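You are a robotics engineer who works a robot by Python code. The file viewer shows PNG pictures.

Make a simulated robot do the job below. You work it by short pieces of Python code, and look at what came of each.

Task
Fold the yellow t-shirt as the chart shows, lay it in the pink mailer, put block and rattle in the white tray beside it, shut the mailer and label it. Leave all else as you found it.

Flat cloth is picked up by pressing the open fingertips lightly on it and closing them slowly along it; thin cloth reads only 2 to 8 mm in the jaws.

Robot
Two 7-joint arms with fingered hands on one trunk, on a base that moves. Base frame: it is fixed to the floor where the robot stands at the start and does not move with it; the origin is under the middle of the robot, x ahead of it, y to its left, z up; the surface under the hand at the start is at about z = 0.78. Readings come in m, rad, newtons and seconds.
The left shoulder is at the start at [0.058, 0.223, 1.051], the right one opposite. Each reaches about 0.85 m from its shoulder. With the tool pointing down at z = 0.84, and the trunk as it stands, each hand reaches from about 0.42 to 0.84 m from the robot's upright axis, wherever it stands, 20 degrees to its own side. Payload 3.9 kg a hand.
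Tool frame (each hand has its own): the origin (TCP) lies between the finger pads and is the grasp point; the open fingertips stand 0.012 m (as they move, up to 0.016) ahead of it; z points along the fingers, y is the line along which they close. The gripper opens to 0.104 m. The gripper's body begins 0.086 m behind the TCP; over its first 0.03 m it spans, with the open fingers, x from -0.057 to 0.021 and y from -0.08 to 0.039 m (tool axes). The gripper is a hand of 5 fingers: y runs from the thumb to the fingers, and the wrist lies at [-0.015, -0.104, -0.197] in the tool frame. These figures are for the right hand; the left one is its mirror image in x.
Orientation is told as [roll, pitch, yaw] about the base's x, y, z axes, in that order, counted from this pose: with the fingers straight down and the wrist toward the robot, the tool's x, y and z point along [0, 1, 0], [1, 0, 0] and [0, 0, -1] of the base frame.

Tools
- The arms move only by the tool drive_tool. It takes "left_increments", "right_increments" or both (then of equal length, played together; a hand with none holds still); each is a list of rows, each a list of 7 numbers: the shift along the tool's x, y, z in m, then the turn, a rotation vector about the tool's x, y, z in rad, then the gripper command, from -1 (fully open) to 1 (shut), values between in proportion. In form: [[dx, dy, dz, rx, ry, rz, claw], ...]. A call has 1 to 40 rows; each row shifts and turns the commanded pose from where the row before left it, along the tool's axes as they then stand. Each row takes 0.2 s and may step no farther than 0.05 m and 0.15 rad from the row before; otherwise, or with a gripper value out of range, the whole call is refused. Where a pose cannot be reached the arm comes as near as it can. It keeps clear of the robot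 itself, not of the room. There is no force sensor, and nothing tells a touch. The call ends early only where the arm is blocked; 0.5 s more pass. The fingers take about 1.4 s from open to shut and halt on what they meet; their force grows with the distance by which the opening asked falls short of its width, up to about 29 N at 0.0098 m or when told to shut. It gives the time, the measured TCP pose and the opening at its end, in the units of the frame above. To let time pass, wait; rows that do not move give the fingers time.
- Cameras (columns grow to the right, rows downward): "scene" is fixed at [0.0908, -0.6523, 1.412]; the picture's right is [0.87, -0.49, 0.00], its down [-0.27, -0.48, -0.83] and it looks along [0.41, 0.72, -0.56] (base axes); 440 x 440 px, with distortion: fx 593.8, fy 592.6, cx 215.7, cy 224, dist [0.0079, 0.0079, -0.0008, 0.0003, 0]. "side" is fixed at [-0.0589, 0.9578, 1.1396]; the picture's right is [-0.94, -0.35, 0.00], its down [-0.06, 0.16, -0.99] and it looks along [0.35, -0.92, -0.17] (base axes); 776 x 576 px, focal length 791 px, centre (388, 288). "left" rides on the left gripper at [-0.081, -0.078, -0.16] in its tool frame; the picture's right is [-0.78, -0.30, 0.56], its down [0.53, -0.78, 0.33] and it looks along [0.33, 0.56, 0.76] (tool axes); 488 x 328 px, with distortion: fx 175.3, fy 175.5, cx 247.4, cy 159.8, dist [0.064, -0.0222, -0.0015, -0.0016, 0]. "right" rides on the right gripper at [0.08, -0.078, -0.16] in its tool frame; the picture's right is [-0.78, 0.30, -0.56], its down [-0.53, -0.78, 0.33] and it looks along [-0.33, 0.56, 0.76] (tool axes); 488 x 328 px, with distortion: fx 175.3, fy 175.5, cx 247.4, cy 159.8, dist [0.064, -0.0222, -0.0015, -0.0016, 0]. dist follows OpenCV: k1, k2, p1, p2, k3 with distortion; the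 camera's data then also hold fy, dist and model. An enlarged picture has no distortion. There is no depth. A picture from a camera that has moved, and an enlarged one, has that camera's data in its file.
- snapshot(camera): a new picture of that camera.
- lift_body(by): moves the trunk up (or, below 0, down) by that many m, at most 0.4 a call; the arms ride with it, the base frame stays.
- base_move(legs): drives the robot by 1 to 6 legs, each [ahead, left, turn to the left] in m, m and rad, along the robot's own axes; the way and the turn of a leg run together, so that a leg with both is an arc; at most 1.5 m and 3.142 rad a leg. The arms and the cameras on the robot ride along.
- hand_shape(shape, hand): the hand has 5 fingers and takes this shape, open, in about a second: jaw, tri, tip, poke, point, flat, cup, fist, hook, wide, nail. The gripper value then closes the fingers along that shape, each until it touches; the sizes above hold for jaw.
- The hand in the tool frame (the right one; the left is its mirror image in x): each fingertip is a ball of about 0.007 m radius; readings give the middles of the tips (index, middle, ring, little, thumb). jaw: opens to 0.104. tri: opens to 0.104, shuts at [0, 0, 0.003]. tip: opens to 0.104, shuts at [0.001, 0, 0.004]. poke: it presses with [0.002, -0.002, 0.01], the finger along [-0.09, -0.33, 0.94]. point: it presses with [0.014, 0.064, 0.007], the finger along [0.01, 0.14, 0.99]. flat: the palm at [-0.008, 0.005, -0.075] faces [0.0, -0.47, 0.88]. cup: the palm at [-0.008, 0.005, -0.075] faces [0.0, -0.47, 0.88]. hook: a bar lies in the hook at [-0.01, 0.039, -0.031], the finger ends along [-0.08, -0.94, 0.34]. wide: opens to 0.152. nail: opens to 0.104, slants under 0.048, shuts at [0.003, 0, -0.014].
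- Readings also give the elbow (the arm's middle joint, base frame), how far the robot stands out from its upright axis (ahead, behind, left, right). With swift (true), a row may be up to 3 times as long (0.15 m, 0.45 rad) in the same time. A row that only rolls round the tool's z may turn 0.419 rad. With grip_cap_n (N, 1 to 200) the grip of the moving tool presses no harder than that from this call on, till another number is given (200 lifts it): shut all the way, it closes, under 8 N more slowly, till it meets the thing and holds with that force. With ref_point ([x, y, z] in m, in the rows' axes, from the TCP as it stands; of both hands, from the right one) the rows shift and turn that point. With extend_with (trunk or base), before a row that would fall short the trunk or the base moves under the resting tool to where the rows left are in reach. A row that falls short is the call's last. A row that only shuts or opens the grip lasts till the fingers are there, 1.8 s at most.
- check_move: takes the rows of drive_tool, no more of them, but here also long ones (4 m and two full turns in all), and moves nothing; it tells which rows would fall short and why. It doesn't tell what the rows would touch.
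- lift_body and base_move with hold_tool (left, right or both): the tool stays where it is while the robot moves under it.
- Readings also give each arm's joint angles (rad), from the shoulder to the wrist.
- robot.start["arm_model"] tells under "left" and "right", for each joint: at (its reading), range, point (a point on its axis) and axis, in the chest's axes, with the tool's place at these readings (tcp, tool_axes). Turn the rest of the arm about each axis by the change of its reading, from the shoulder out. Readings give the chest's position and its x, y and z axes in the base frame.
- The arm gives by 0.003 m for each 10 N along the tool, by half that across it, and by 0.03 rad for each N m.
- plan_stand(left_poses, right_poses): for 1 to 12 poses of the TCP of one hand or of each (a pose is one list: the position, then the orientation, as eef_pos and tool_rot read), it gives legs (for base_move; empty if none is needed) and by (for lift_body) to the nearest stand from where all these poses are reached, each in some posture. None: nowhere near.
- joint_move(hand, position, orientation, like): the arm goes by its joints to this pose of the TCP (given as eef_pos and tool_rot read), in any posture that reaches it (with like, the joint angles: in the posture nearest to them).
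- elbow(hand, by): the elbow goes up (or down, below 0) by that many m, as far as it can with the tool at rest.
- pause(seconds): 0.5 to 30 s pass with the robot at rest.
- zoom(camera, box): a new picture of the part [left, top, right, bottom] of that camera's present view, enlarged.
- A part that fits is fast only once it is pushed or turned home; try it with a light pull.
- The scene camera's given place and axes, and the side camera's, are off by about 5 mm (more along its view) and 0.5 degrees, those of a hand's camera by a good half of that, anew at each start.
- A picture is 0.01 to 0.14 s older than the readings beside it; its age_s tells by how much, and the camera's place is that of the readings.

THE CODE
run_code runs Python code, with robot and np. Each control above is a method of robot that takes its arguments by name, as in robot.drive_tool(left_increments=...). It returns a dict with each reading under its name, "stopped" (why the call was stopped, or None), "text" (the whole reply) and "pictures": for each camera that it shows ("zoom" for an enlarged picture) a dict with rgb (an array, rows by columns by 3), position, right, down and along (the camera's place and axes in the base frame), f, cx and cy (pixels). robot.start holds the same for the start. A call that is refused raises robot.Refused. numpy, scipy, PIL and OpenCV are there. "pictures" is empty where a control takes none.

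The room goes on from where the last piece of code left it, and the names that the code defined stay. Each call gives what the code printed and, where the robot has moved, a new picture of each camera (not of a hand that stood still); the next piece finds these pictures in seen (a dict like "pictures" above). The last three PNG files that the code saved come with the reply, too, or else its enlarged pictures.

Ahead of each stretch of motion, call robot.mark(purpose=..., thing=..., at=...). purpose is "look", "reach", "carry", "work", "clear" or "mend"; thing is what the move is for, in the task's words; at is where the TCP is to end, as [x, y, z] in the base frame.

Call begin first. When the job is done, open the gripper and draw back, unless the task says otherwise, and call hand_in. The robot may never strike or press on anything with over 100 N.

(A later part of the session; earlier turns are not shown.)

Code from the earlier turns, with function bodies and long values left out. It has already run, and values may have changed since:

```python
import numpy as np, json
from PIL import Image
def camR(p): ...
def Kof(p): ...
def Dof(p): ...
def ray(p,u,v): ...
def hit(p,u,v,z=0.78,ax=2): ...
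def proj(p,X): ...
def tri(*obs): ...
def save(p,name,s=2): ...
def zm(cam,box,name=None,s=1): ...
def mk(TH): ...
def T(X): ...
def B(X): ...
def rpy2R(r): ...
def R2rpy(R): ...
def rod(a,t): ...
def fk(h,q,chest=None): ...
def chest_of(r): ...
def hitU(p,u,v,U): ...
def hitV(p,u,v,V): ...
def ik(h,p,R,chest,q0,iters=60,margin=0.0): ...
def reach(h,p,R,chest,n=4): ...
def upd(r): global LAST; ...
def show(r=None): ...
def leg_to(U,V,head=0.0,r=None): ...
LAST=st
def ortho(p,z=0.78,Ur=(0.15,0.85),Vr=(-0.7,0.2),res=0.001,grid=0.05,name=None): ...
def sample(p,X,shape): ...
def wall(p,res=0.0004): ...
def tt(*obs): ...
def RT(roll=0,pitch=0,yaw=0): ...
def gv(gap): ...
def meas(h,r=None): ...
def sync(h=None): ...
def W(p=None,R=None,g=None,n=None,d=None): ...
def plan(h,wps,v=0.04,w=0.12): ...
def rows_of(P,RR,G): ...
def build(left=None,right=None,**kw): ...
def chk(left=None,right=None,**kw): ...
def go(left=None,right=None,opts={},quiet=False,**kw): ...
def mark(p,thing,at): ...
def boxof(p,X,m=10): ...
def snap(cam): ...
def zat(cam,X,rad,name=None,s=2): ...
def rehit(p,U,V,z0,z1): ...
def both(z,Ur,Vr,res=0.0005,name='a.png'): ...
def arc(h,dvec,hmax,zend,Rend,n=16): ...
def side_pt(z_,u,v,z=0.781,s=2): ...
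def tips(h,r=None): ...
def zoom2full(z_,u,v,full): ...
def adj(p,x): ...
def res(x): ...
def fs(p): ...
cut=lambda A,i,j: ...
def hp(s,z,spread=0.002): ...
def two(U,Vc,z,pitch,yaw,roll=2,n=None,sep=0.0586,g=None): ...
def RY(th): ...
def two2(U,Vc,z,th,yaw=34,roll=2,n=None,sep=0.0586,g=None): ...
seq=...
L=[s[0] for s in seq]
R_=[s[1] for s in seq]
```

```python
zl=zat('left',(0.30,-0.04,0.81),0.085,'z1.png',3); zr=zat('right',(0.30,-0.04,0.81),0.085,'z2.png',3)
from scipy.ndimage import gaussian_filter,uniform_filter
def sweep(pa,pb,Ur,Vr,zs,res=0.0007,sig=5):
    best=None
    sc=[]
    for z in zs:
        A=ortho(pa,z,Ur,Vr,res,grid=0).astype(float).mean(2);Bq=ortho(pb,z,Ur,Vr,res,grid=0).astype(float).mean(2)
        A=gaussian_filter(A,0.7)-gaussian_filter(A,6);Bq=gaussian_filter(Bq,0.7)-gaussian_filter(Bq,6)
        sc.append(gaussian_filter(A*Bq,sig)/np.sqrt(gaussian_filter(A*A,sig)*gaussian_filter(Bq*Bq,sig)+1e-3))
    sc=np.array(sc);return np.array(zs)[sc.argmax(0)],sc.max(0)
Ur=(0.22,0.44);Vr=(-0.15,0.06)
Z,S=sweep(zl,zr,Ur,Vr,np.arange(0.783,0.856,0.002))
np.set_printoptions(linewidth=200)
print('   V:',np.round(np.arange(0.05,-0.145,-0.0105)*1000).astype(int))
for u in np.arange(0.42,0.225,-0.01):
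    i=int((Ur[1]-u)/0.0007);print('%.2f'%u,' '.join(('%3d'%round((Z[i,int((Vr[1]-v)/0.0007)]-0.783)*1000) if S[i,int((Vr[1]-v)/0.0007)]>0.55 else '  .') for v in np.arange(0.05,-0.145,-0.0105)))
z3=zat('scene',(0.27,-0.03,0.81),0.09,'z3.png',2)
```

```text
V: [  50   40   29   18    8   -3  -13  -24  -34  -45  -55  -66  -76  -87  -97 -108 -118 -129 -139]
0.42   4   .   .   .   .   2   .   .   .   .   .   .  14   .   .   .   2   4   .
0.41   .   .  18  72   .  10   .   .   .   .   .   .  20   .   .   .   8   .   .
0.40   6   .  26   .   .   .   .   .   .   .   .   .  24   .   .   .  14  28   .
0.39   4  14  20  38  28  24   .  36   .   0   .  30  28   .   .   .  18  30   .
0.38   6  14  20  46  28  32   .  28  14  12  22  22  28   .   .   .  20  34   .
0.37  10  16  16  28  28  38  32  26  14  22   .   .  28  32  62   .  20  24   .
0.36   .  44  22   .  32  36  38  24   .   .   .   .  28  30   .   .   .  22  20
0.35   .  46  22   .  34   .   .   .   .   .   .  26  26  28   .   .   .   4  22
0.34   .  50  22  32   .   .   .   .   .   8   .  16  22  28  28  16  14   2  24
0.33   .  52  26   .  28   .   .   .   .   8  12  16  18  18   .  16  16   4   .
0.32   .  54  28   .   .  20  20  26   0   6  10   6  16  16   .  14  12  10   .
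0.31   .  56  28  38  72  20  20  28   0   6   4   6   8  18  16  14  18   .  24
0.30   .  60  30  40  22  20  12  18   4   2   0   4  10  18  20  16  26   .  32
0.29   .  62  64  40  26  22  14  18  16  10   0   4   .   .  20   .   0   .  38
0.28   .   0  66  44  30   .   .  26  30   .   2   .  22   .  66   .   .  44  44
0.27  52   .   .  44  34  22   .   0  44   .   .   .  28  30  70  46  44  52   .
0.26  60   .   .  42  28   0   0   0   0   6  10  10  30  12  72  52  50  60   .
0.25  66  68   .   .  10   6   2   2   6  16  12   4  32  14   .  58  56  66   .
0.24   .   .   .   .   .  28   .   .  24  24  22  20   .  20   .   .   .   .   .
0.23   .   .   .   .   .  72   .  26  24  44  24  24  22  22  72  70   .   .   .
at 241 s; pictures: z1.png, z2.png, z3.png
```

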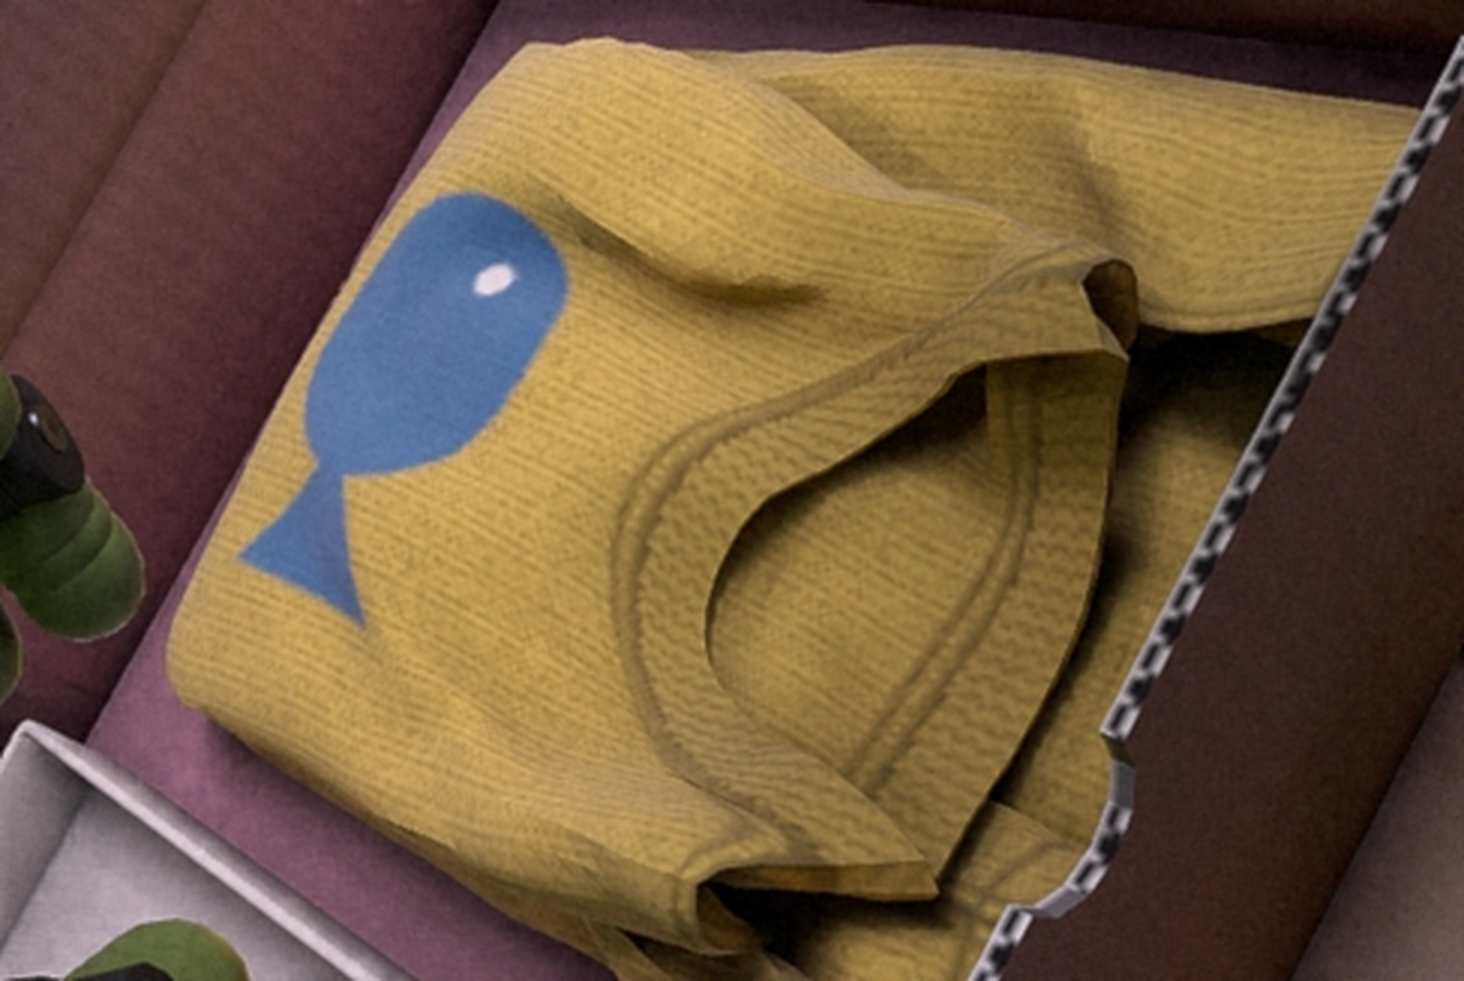

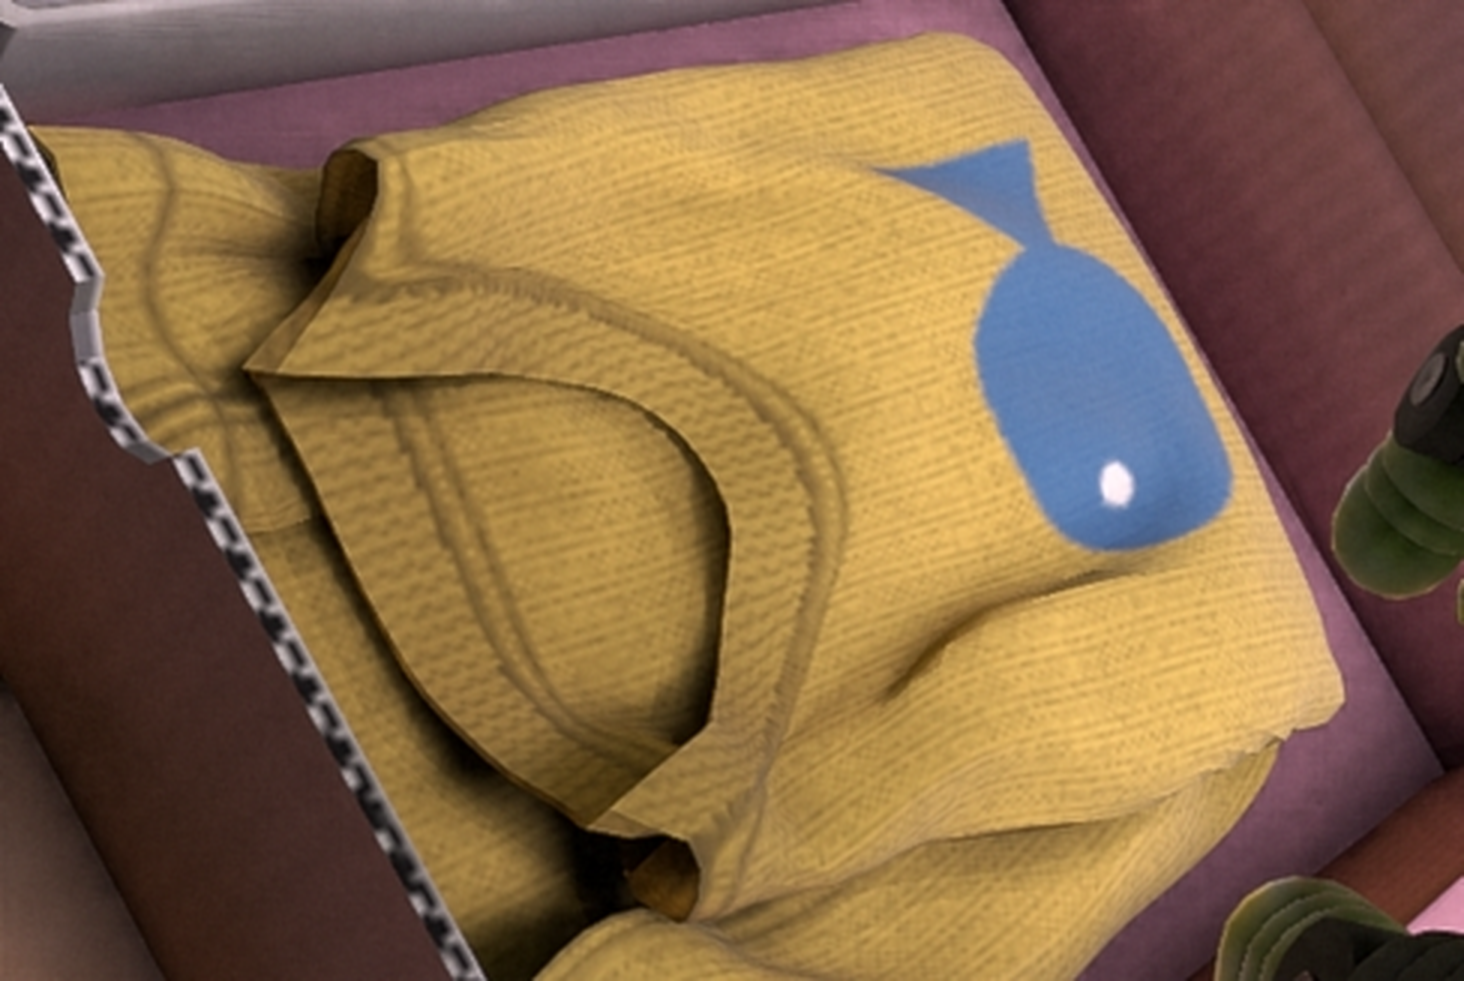

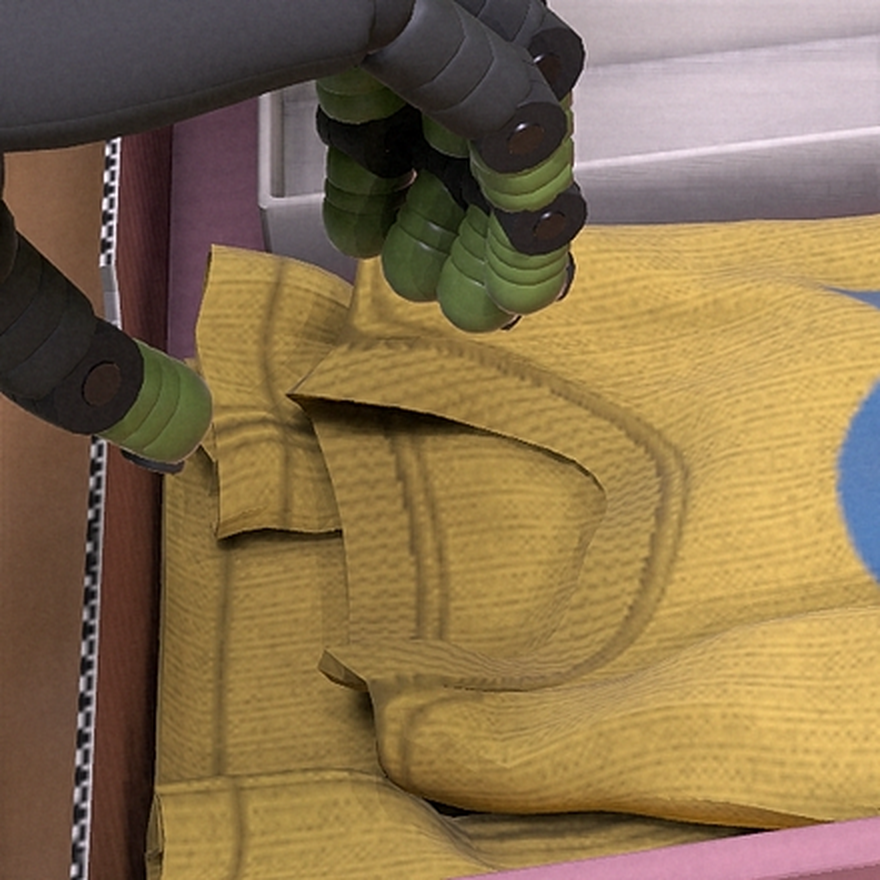

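```python
F={'Lcollar':((937,893),(247,370),(290,397)),'Rcollar':((1127,357),(590,830),(320,665)),'Lsh':((700,885),(375,160),None),'Rsh':((1105,262),(698,880),None),'eye':((493,280),(1115,485),None),'tail':((240,555),(1025,142),None),'tail2':((365,630),(868,168),None),'neck':((765,503),(712,720),None),'foldR':((527,45),(1340,690),None),'foldL':((175,690),(950,35),None),'notchL':((1020,908),(100,278),None),'notchR':((1105,735),(190,455),None)}
for k,(a,b,c) in F.items():
    print(k,tt((zl,a[0]/3,a[1]/3),(zr,b[0]/3,b[1]/3)), tt((zr,b[0]/3,b[1]/3),(z3,c[0]/2,c[1]/2)) if c else '')
print(tt((zr,30/3,125/3),(z3,212/2,247/2)))
for a in [(162,480),(155,790),(218,540)]: print([T(hit(z3,a[0]/2,a[1]/2,z)).round(3) for z in (0.785,0.80)])
```

```text
Lcollar (array([0.2476, 0.0033, 0.8013]), [0.0004, 0.0004]) (array([ 0.2425, -0.0014,  0.804 ]), [0.005, 0.005])
Rcollar (array([ 0.2552, -0.078 ,  0.8101]), [0.0004, 0.0004]) (array([ 0.249 , -0.0808,  0.8156]), [0.0041, 0.0041])
Lsh (array([0.2631, 0.019 , 0.8295]), [0.0005, 0.0005]) 
Rsh (array([ 0.2651, -0.0916,  0.8106]), [0.0007, 0.0007]) 
eye (array([ 0.3791, -0.0642,  0.8065]), [0.0012, 0.0012]) 
tail (array([0.4022, 0.0075, 0.8085]), [0.0013, 0.0013]) 
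tail2 (array([0.3605, 0.009 , 0.8098]), [0.0011, 0.0011]) 
neck (array([ 0.3497, -0.0605,  0.7167]), [0.0101, 0.0101]) 
foldR (array([ 0.4199, -0.1225,  0.7925]), [0.0019, 0.0019]) 
foldL (array([0.41  , 0.0386, 0.798 ]), [0.0009, 0.0009]) 
notchL (array([0.216 , 0.0028, 0.8461]), [0.0004, 0.0004]) 
notchR (array([ 0.2171, -0.02  ,  0.8438]), [0.0001, 0.0001]) 
(array([0.2277, 0.0349, 0.8135]), [0.0056, 0.0056])
[array([ 0.212, -0.007,  0.785]), array([ 0.214, -0.021,  0.8  ])]
[array([ 0.213, -0.083,  0.785]), array([ 0.215, -0.095,  0.8  ])]
[array([ 0.223, -0.025,  0.785]), array([ 0.225, -0.038,  0.8  ])]
at 241 s; pictures: none, as the robot has not moved
```

```python
RL=RT(0,0,-85);RRr=RT(0,0,85)
L=[W((0.295,0.028,0.89),RT(0,-3,-72),gv(0.031),n=6),W((0.300,0.021,0.84),RL,n=3),W((0.300,0.0205,0.809),n=3)]
R_=[W((0.295,-0.10,0.89),RT(0,-3,72),gv(0.032),n=6),W((0.300,-0.093,0.84),RRr,n=3),W((0.300,-0.093,0.805),n=3)]
L2=[W((0.299,0.031,0.809),g=1.0,n=6),W(n=2)];R2=[W((0.299,-0.104,0.805),g=1.0,n=6),W(n=2)]
L3=[W((0.292,0.031,0.825),n=3),W((0.266,0.031,0.826),n=4)];R3=[W((0.292,-0.106,0.822),n=3),W((0.264,-0.111,0.823),n=4)]
pl=chk(L+L2+L3,R_+R2+R3)
```

```text
left_increments 27 max 0.0187 0.115
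right_increments 27 max 0.0185 0.115
every row is in reach
left fingertips at the last pose, as now bent (base frame): [[0.249, -0.082, 0.822], [0.266, -0.086, 0.822], [0.282, -0.092, 0.826], [0.296, -0.096, 0.838], [0.267, -0.04, 0.823]]
right fingertips at the last pose, as now bent (base frame): [[0.215, -0.172, 0.819], [0.23, -0.179, 0.819], [0.246, -0.186, 0.823], [0.261, -0.19, 0.835], [0.201, -0.215, 0.82]]
at 241 s; pictures: scene, side
```

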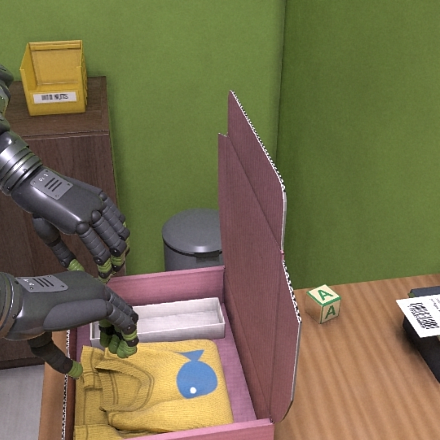

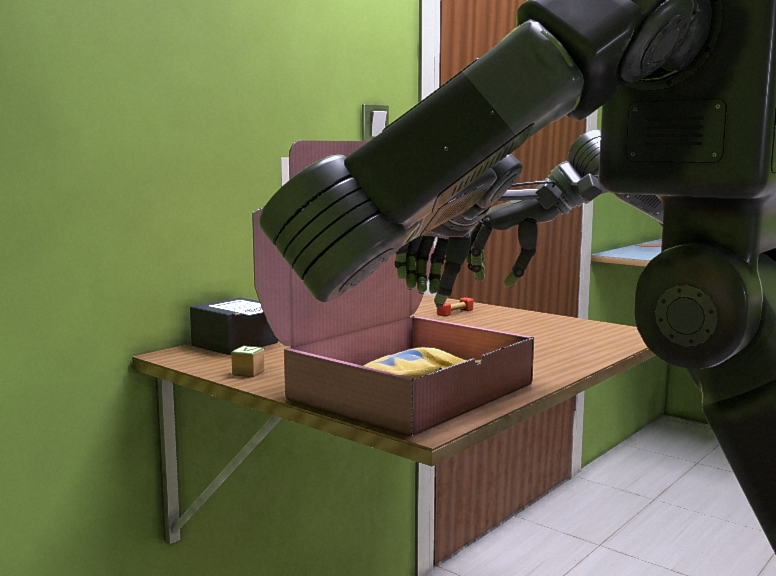

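```python
mark('mend','yellow t-shirt, even the top half with the hem',(0.299,-0.102,0.806))
RL=RT(0,-9,-85);RRr=RT(0,13,85)
L=[W((0.295,0.030,0.89),RT(0,-9,-72),gv(0.031),n=6),W((0.300,0.021,0.84),RL,n=3),W((0.300,0.0205,0.812),n=3)]
R_=[W((0.295,-0.098,0.89),RT(0,7,72),gv(0.032),n=6),W((0.300,-0.092,0.84),RRr,n=3),W((0.300,-0.0915,0.808),n=3)]
L2=[W((0.299,0.030,0.811),g=1.0,n=6),W(n=2)];R2=[W((0.299,-0.102,0.807),g=1.0,n=6),W(n=2)]
r=go(L+L2,R_+R2,opts=dict(grip_cap_n=8))
zl=zat('left',(0.29,-0.04,0.81),0.09,'z1.png',3); zr=zat('right',(0.29,-0.04,0.81),0.09,'z2.png',3)
z3=zat('scene',(0.31,-0.03,0.82),0.13,'z3.png',2)
```

```text
left at [0.3011 0.0289 0.8101] err [ 0.0021 -0.0011 -0.0009] rot err [-0.0003  0.0039  0.0045] gap 0.0089 elb [0.1413 0.3899 1.109 ]
right at [ 0.2999 -0.102   0.8066] err [ 0.0009 -0.     -0.0004] rot err [ 0.0041  0.0016 -0.0054] gap 0.0059 elb [ 0.1581 -0.4214  1.065 ]
at 248 s; pictures: scene, right, left, side, z1.png, z2.png, z3.png
```

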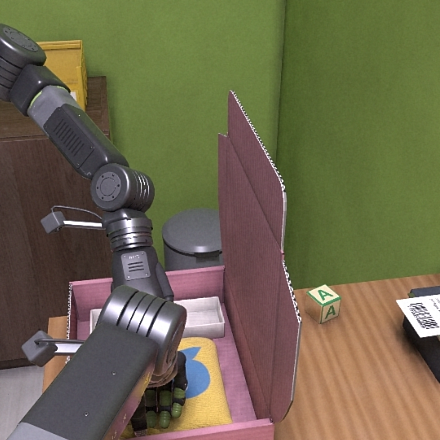

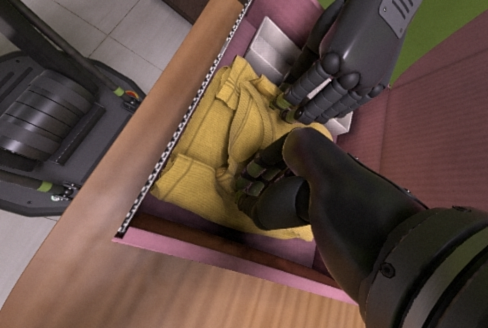

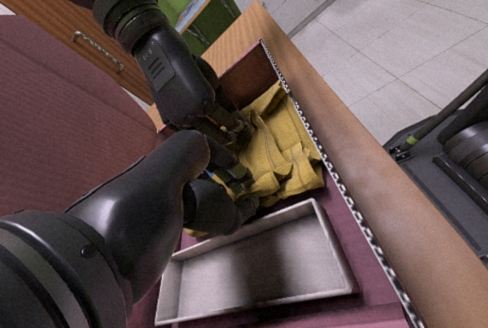

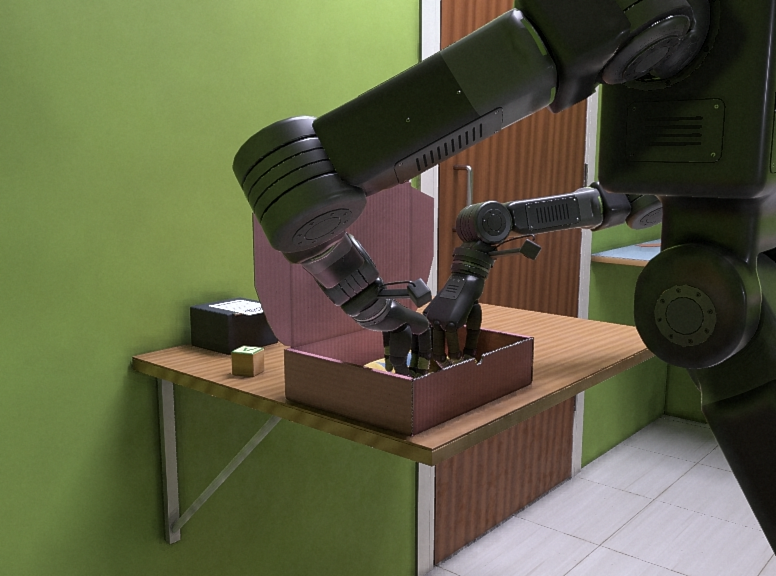

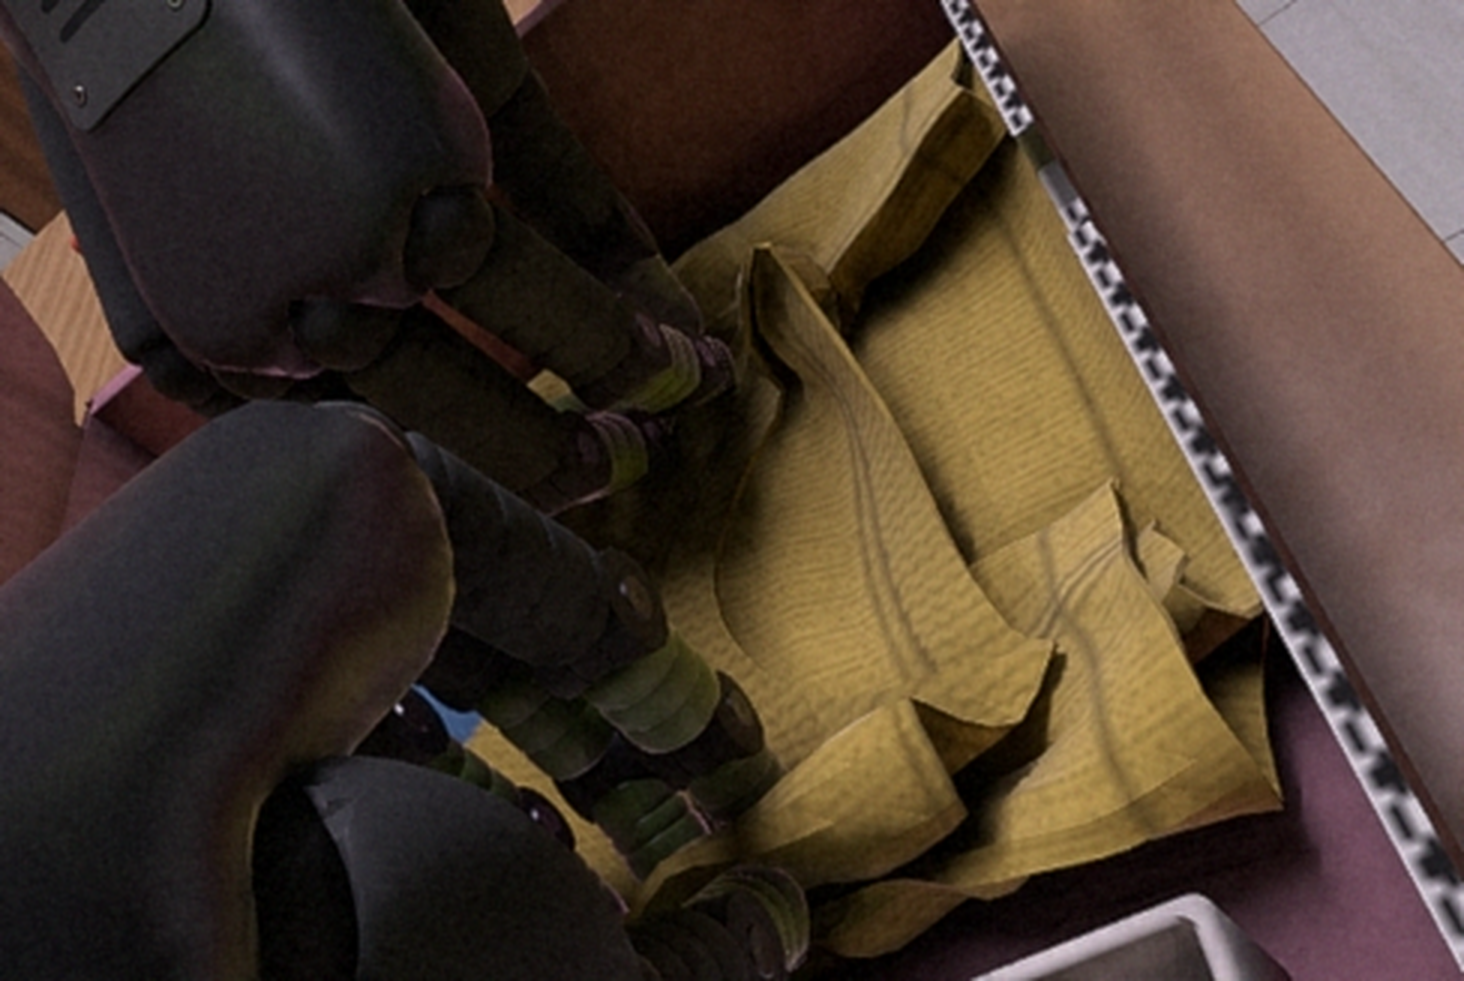

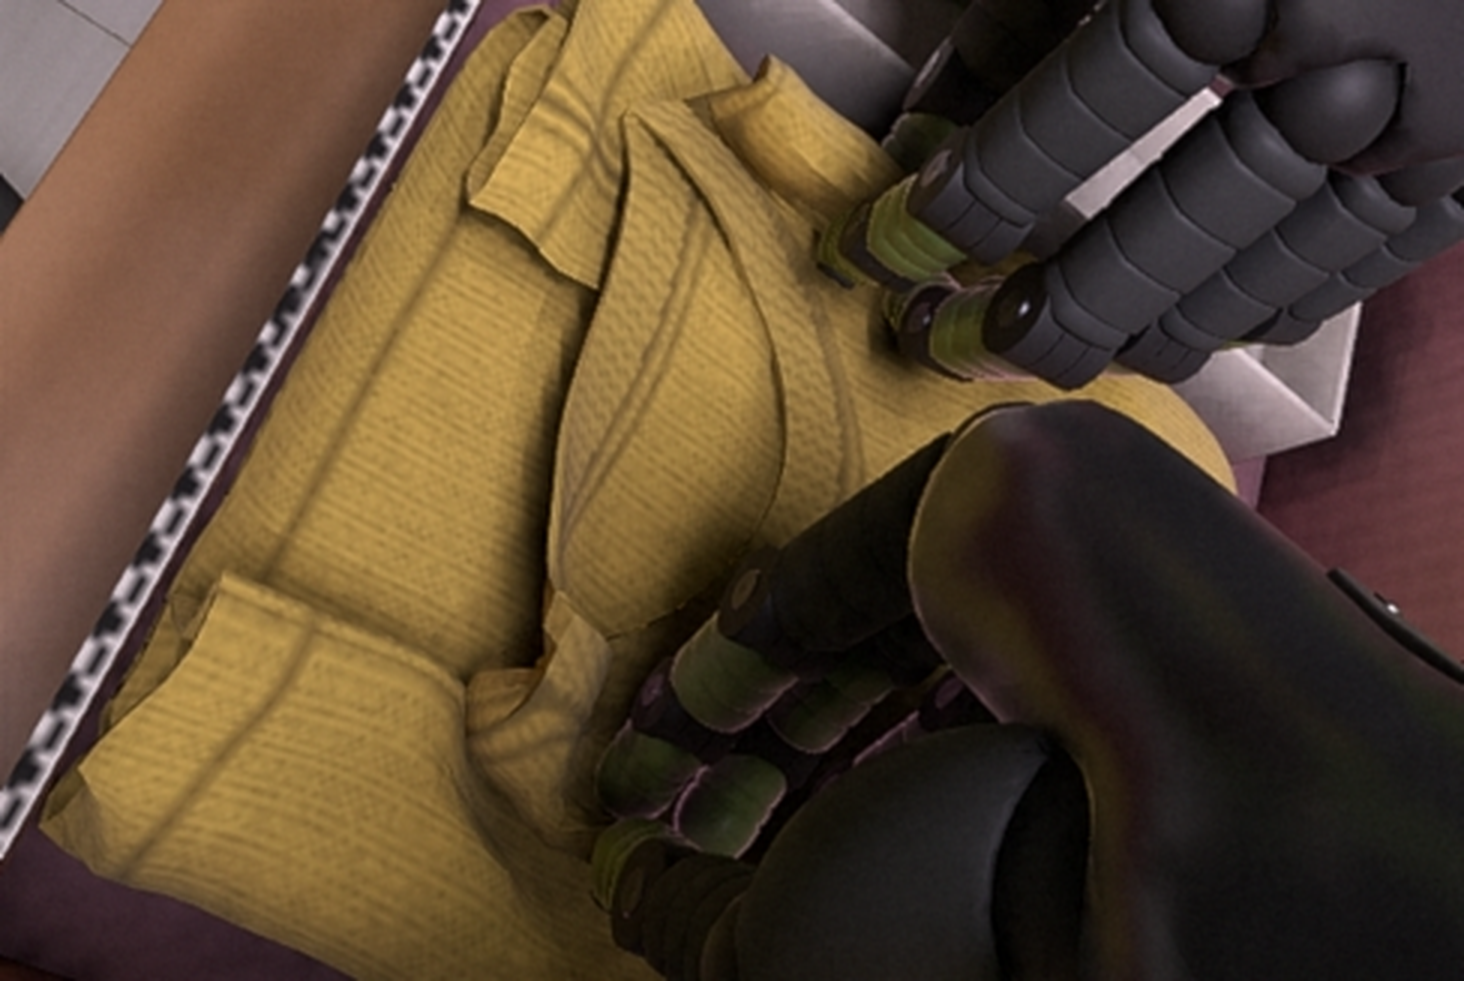

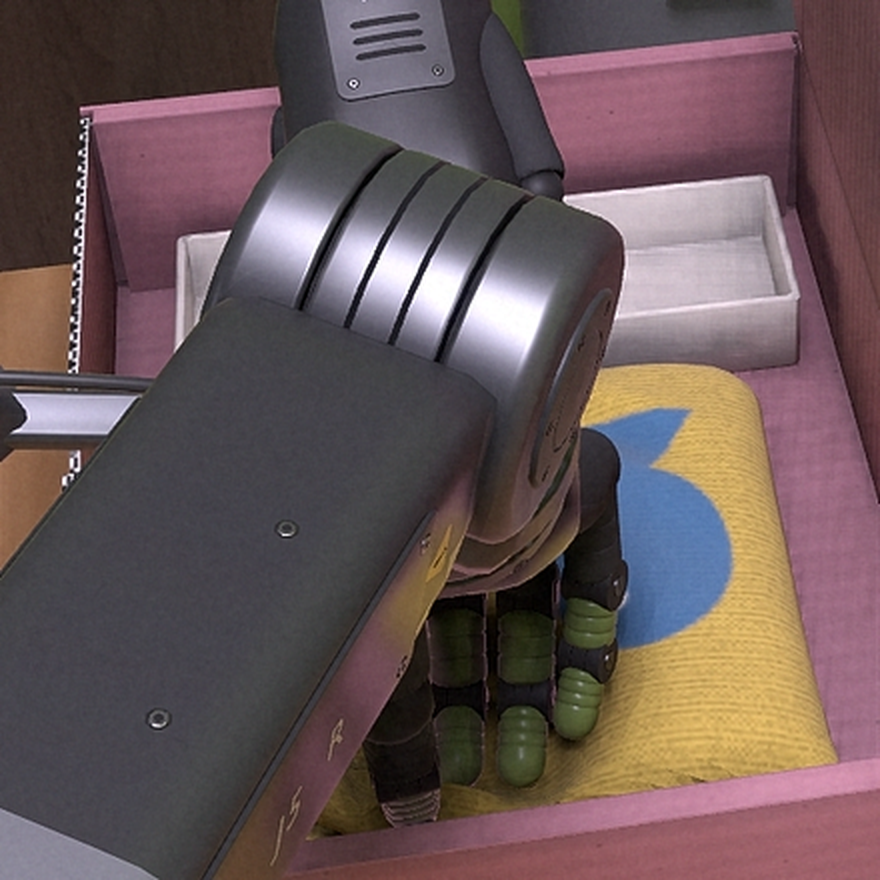

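```python
print(np.array(LAST['right_fingertips']),tips('right'))
z1=zat('right',(0.295,-0.102,0.805),0.035,None)
im=np.clip((z1['rgb']/255.)**0.55*255,0,255).astype(np.uint8);Image.fromarray(im).resize((1464,984),Image.LANCZOS).save('z1.png')
z2=zat('scene',(0.305,-0.102,0.81),0.05,None)
im=np.clip((z2['rgb']/255.)**0.55*255,0,255).astype(np.uint8);Image.fromarray(im).resize((880,880),Image.LANCZOS).save('z2.png')
```

```text
[[ 0.0059  0.009   0.0039]
 [-0.0114  0.0106  0.003 ]
 [-0.0275  0.0056  0.0009]
 [-0.0433  0.0075 -0.0126]
 [ 0.0004 -0.004   0.0012]] [[ 0.2947 -0.0936  0.8008]
 [ 0.3121 -0.0935  0.8013]
 [ 0.3278 -0.0994  0.8044]
 [ 0.344  -0.096   0.8171]
 [ 0.2991 -0.1062  0.8063]]
at 248 s; pictures: z1.png, z2.png
```

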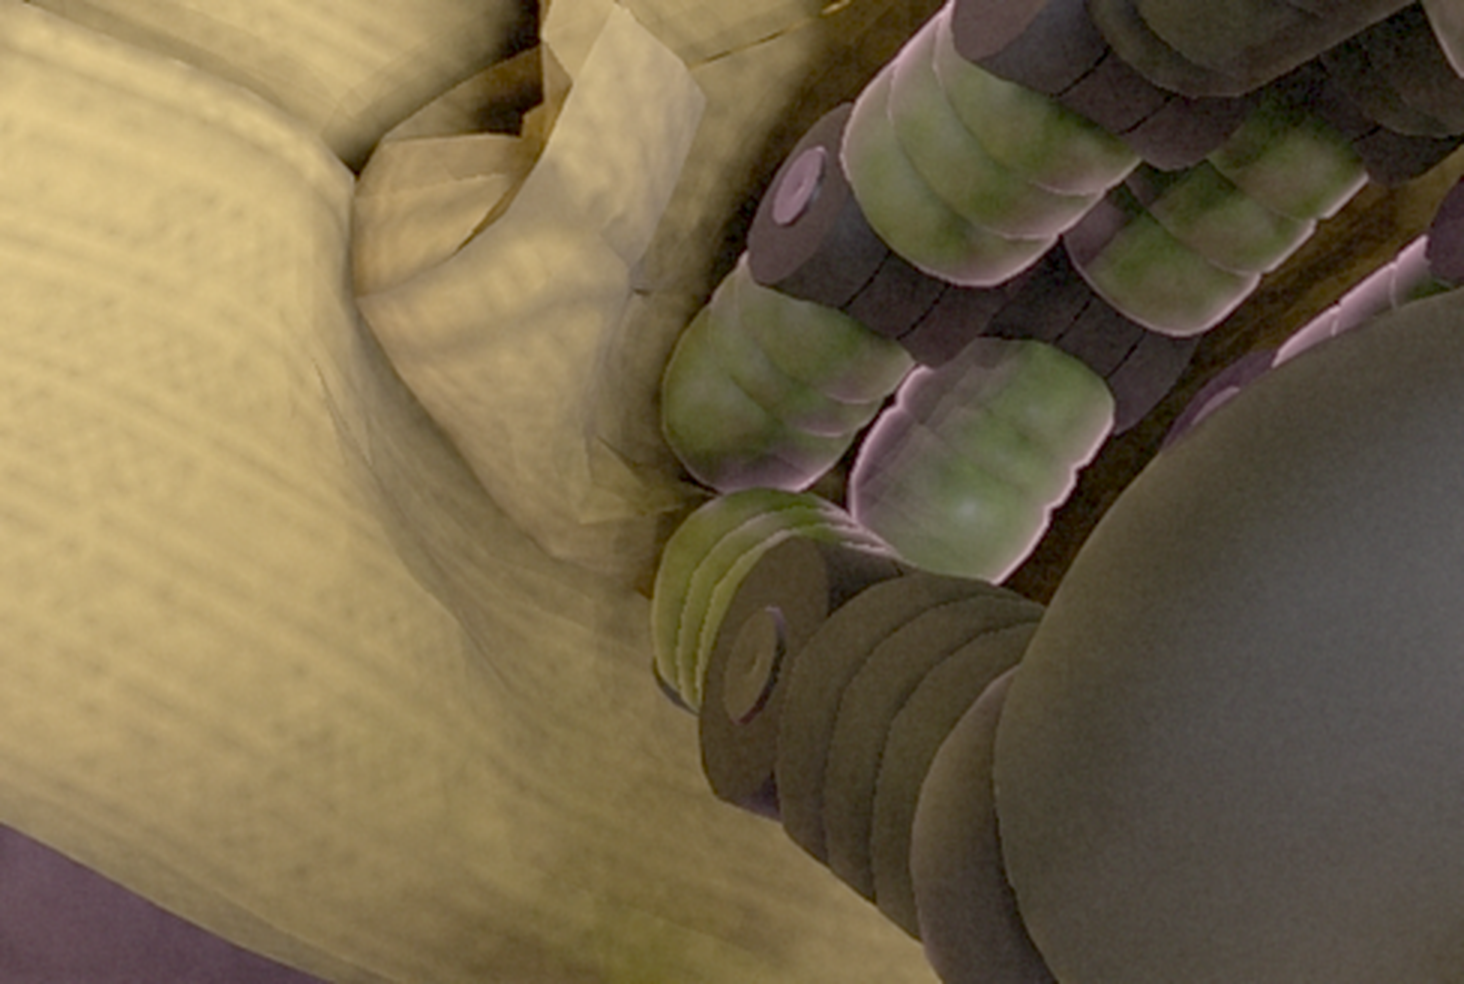

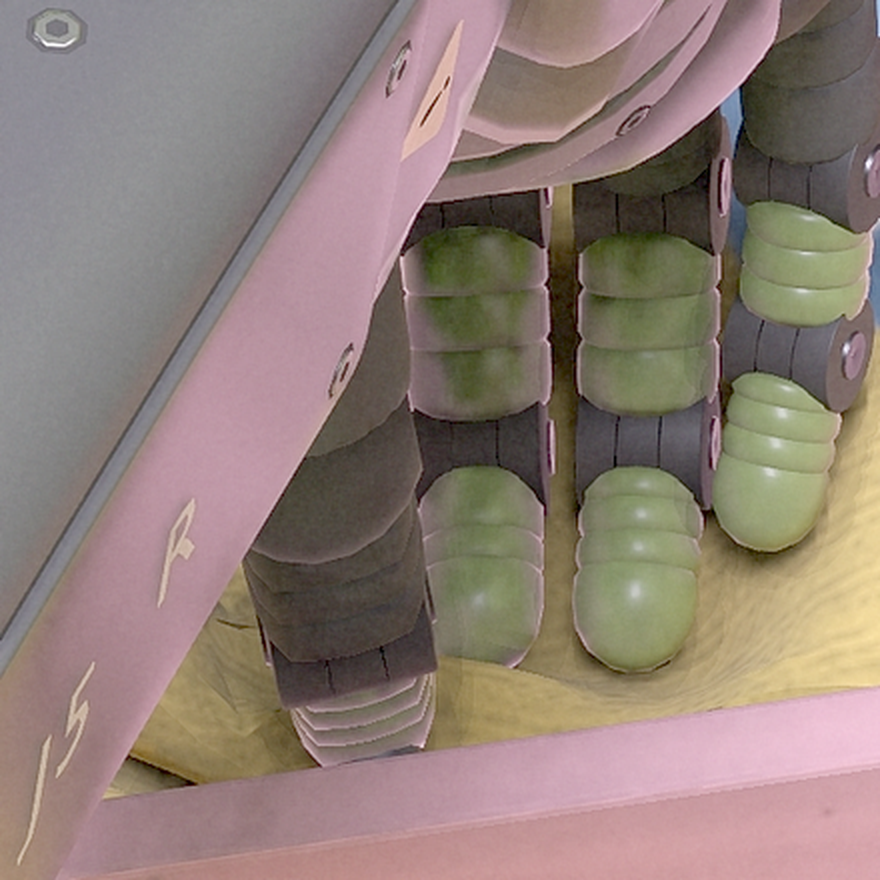

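```python
r=go([W((0.295,0.030,0.829),n=3)],[W((0.295,-0.103,0.826),n=3)])
def br(p,name,g=0.6,s=3):
    im=np.clip((p['rgb']/255.)**g*255,0,255).astype(np.uint8);Image.fromarray(im).resize((int(im.shape[1]*s),int(im.shape[0]*s)),Image.LANCZOS).save(name)
zl=zat('left',(0.28,-0.04,0.81),0.09,None); zr=zat('right',(0.28,-0.06,0.81),0.08,None)
br(zl,'z1.png');br(zr,'z2.png')
```

```text
left at [0.2969 0.0287 0.828 ] err [ 0.0019 -0.0013 -0.001 ] rot err [-0.0003  0.0039  0.0045] gap 0.0085 elb [0.143  0.3969 1.122 ]
right at [ 0.2958 -0.1035  0.8253] err [ 0.0008 -0.0005 -0.0007] rot err [ 0.0041  0.0016 -0.0054] gap 0.0052 elb [ 0.1592 -0.4273  1.072 ]
at 249 s; pictures: scene, right, left, side, z1.png, z2.png
```

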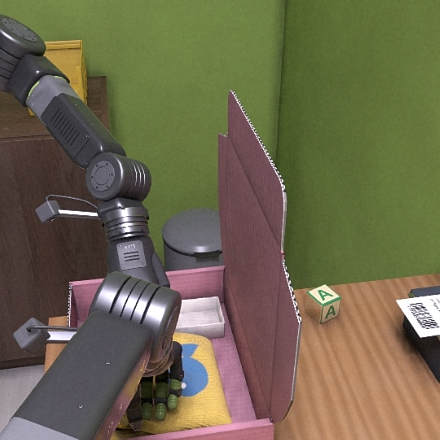

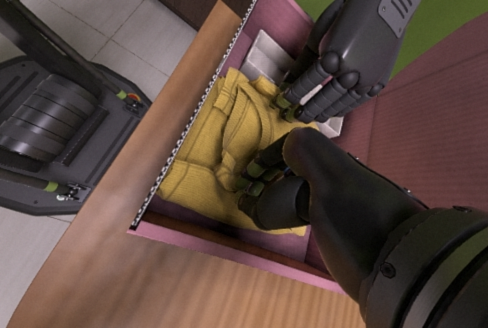

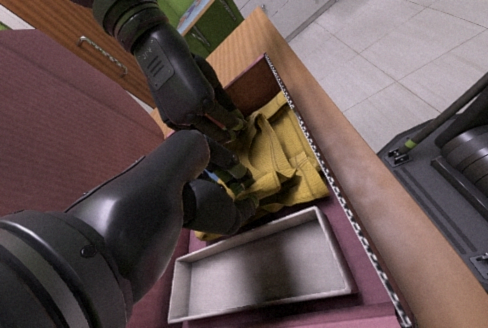

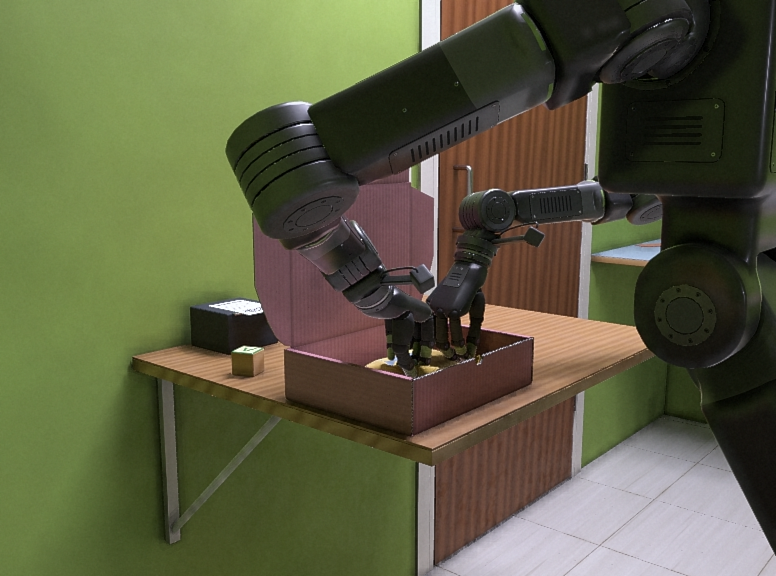

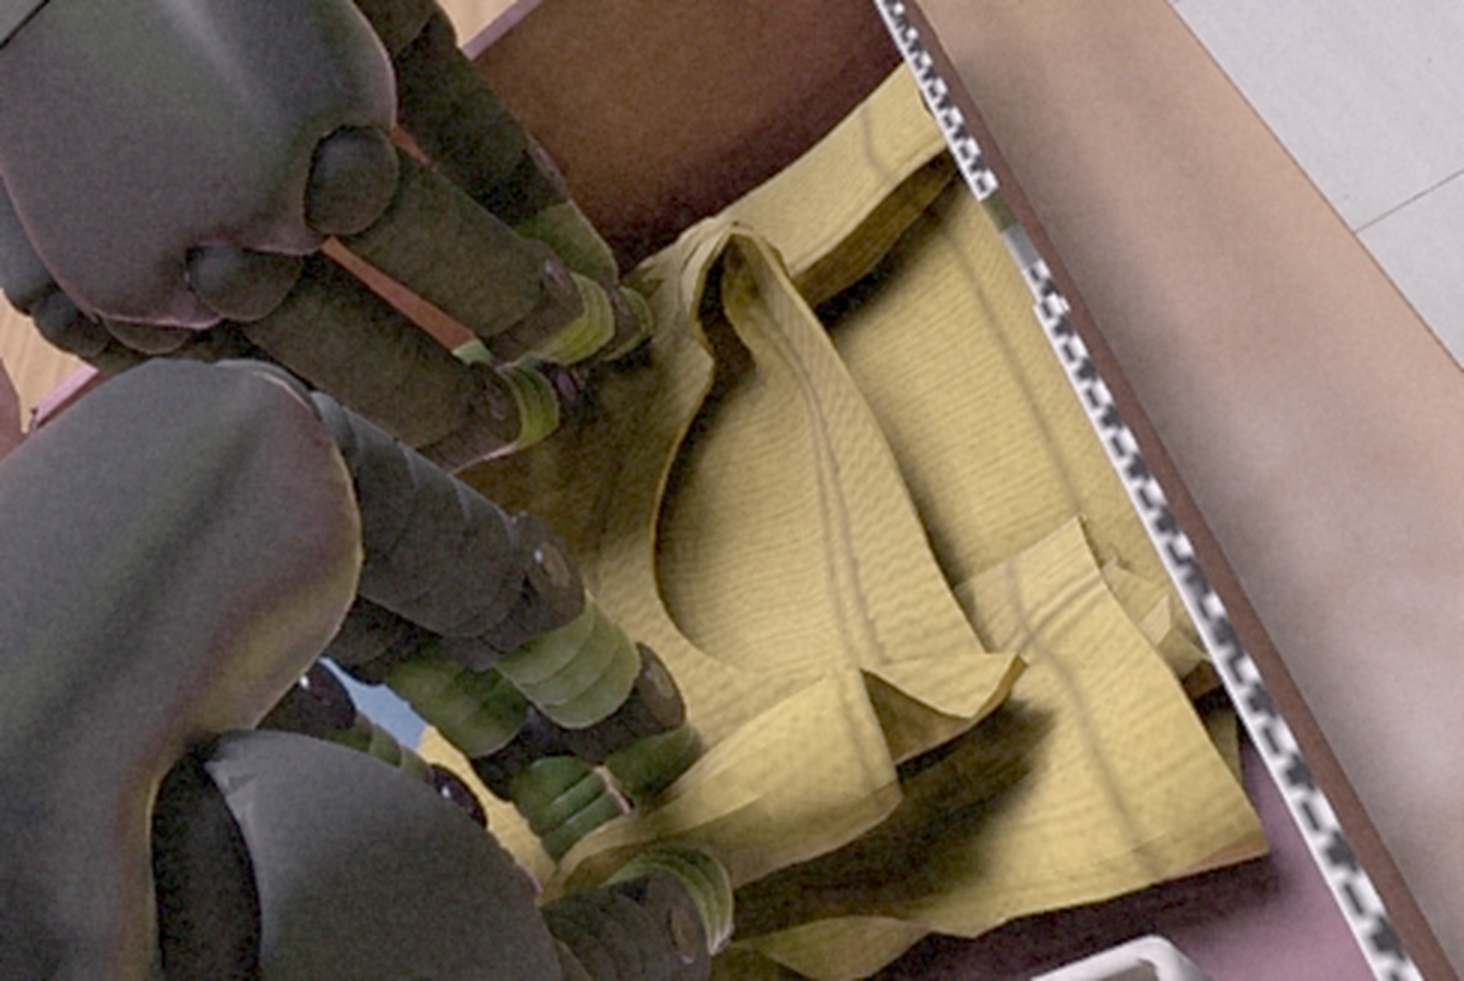

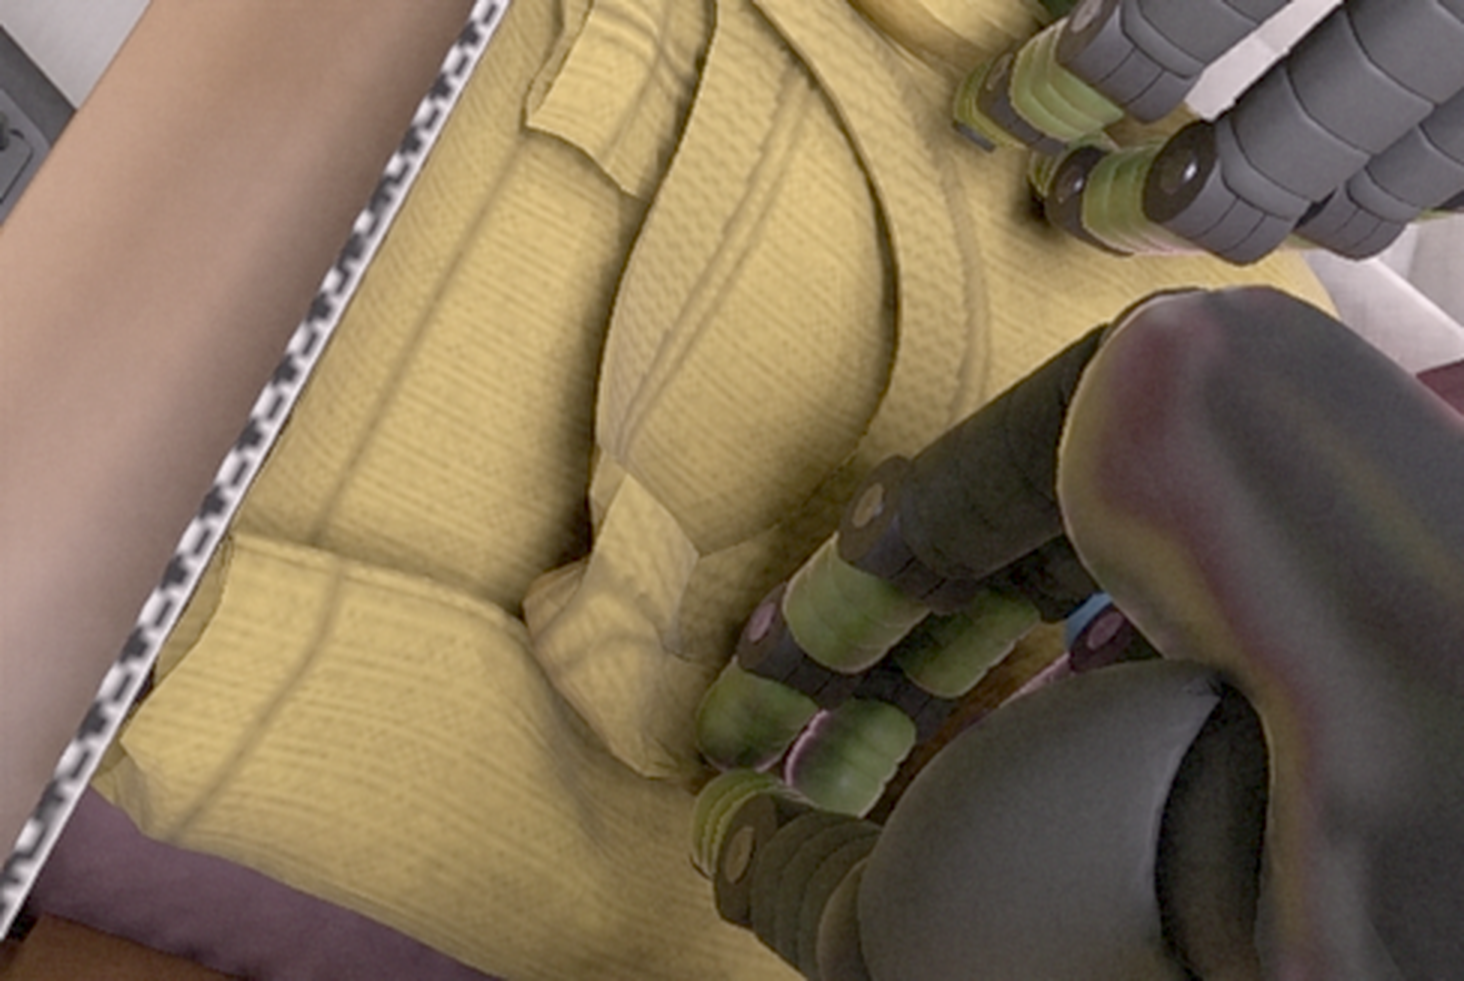

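```python
F={'Rcollar':((738,227),(627,475)),'Lflapcorner':((1080,518),(527,125)),'Rflap_stitch':((905,200),(340,570))}
for k,(a,b) in F.items(): print(k,tt((zl,a[0]/3,a[1]/3),(zr,b[0]/3,b[1]/3)))
z2=zat('scene',(0.29,-0.102,0.815),0.06,None);br(z2,'z2.png',0.6,2)
z1=zat('right',(0.29,-0.105,0.82),0.04,None);br(z1,'z1.png',0.55,3)
z3=zat('left',(0.28,-0.10,0.82),0.045,None);br(z3,'z3.png',0.5,3)
```

```text
Rcollar (array([ 0.257 , -0.0743,  0.8329]), [0.0004, 0.0004])
Lflapcorner (array([ 0.2289, -0.0125,  0.7923]), [0.0018, 0.0018])
Rflap_stitch (array([ 0.2333, -0.0963,  0.7999]), [0.0011, 0.0011])
at 249 s; pictures: z2.png, z1.png, z3.png
```

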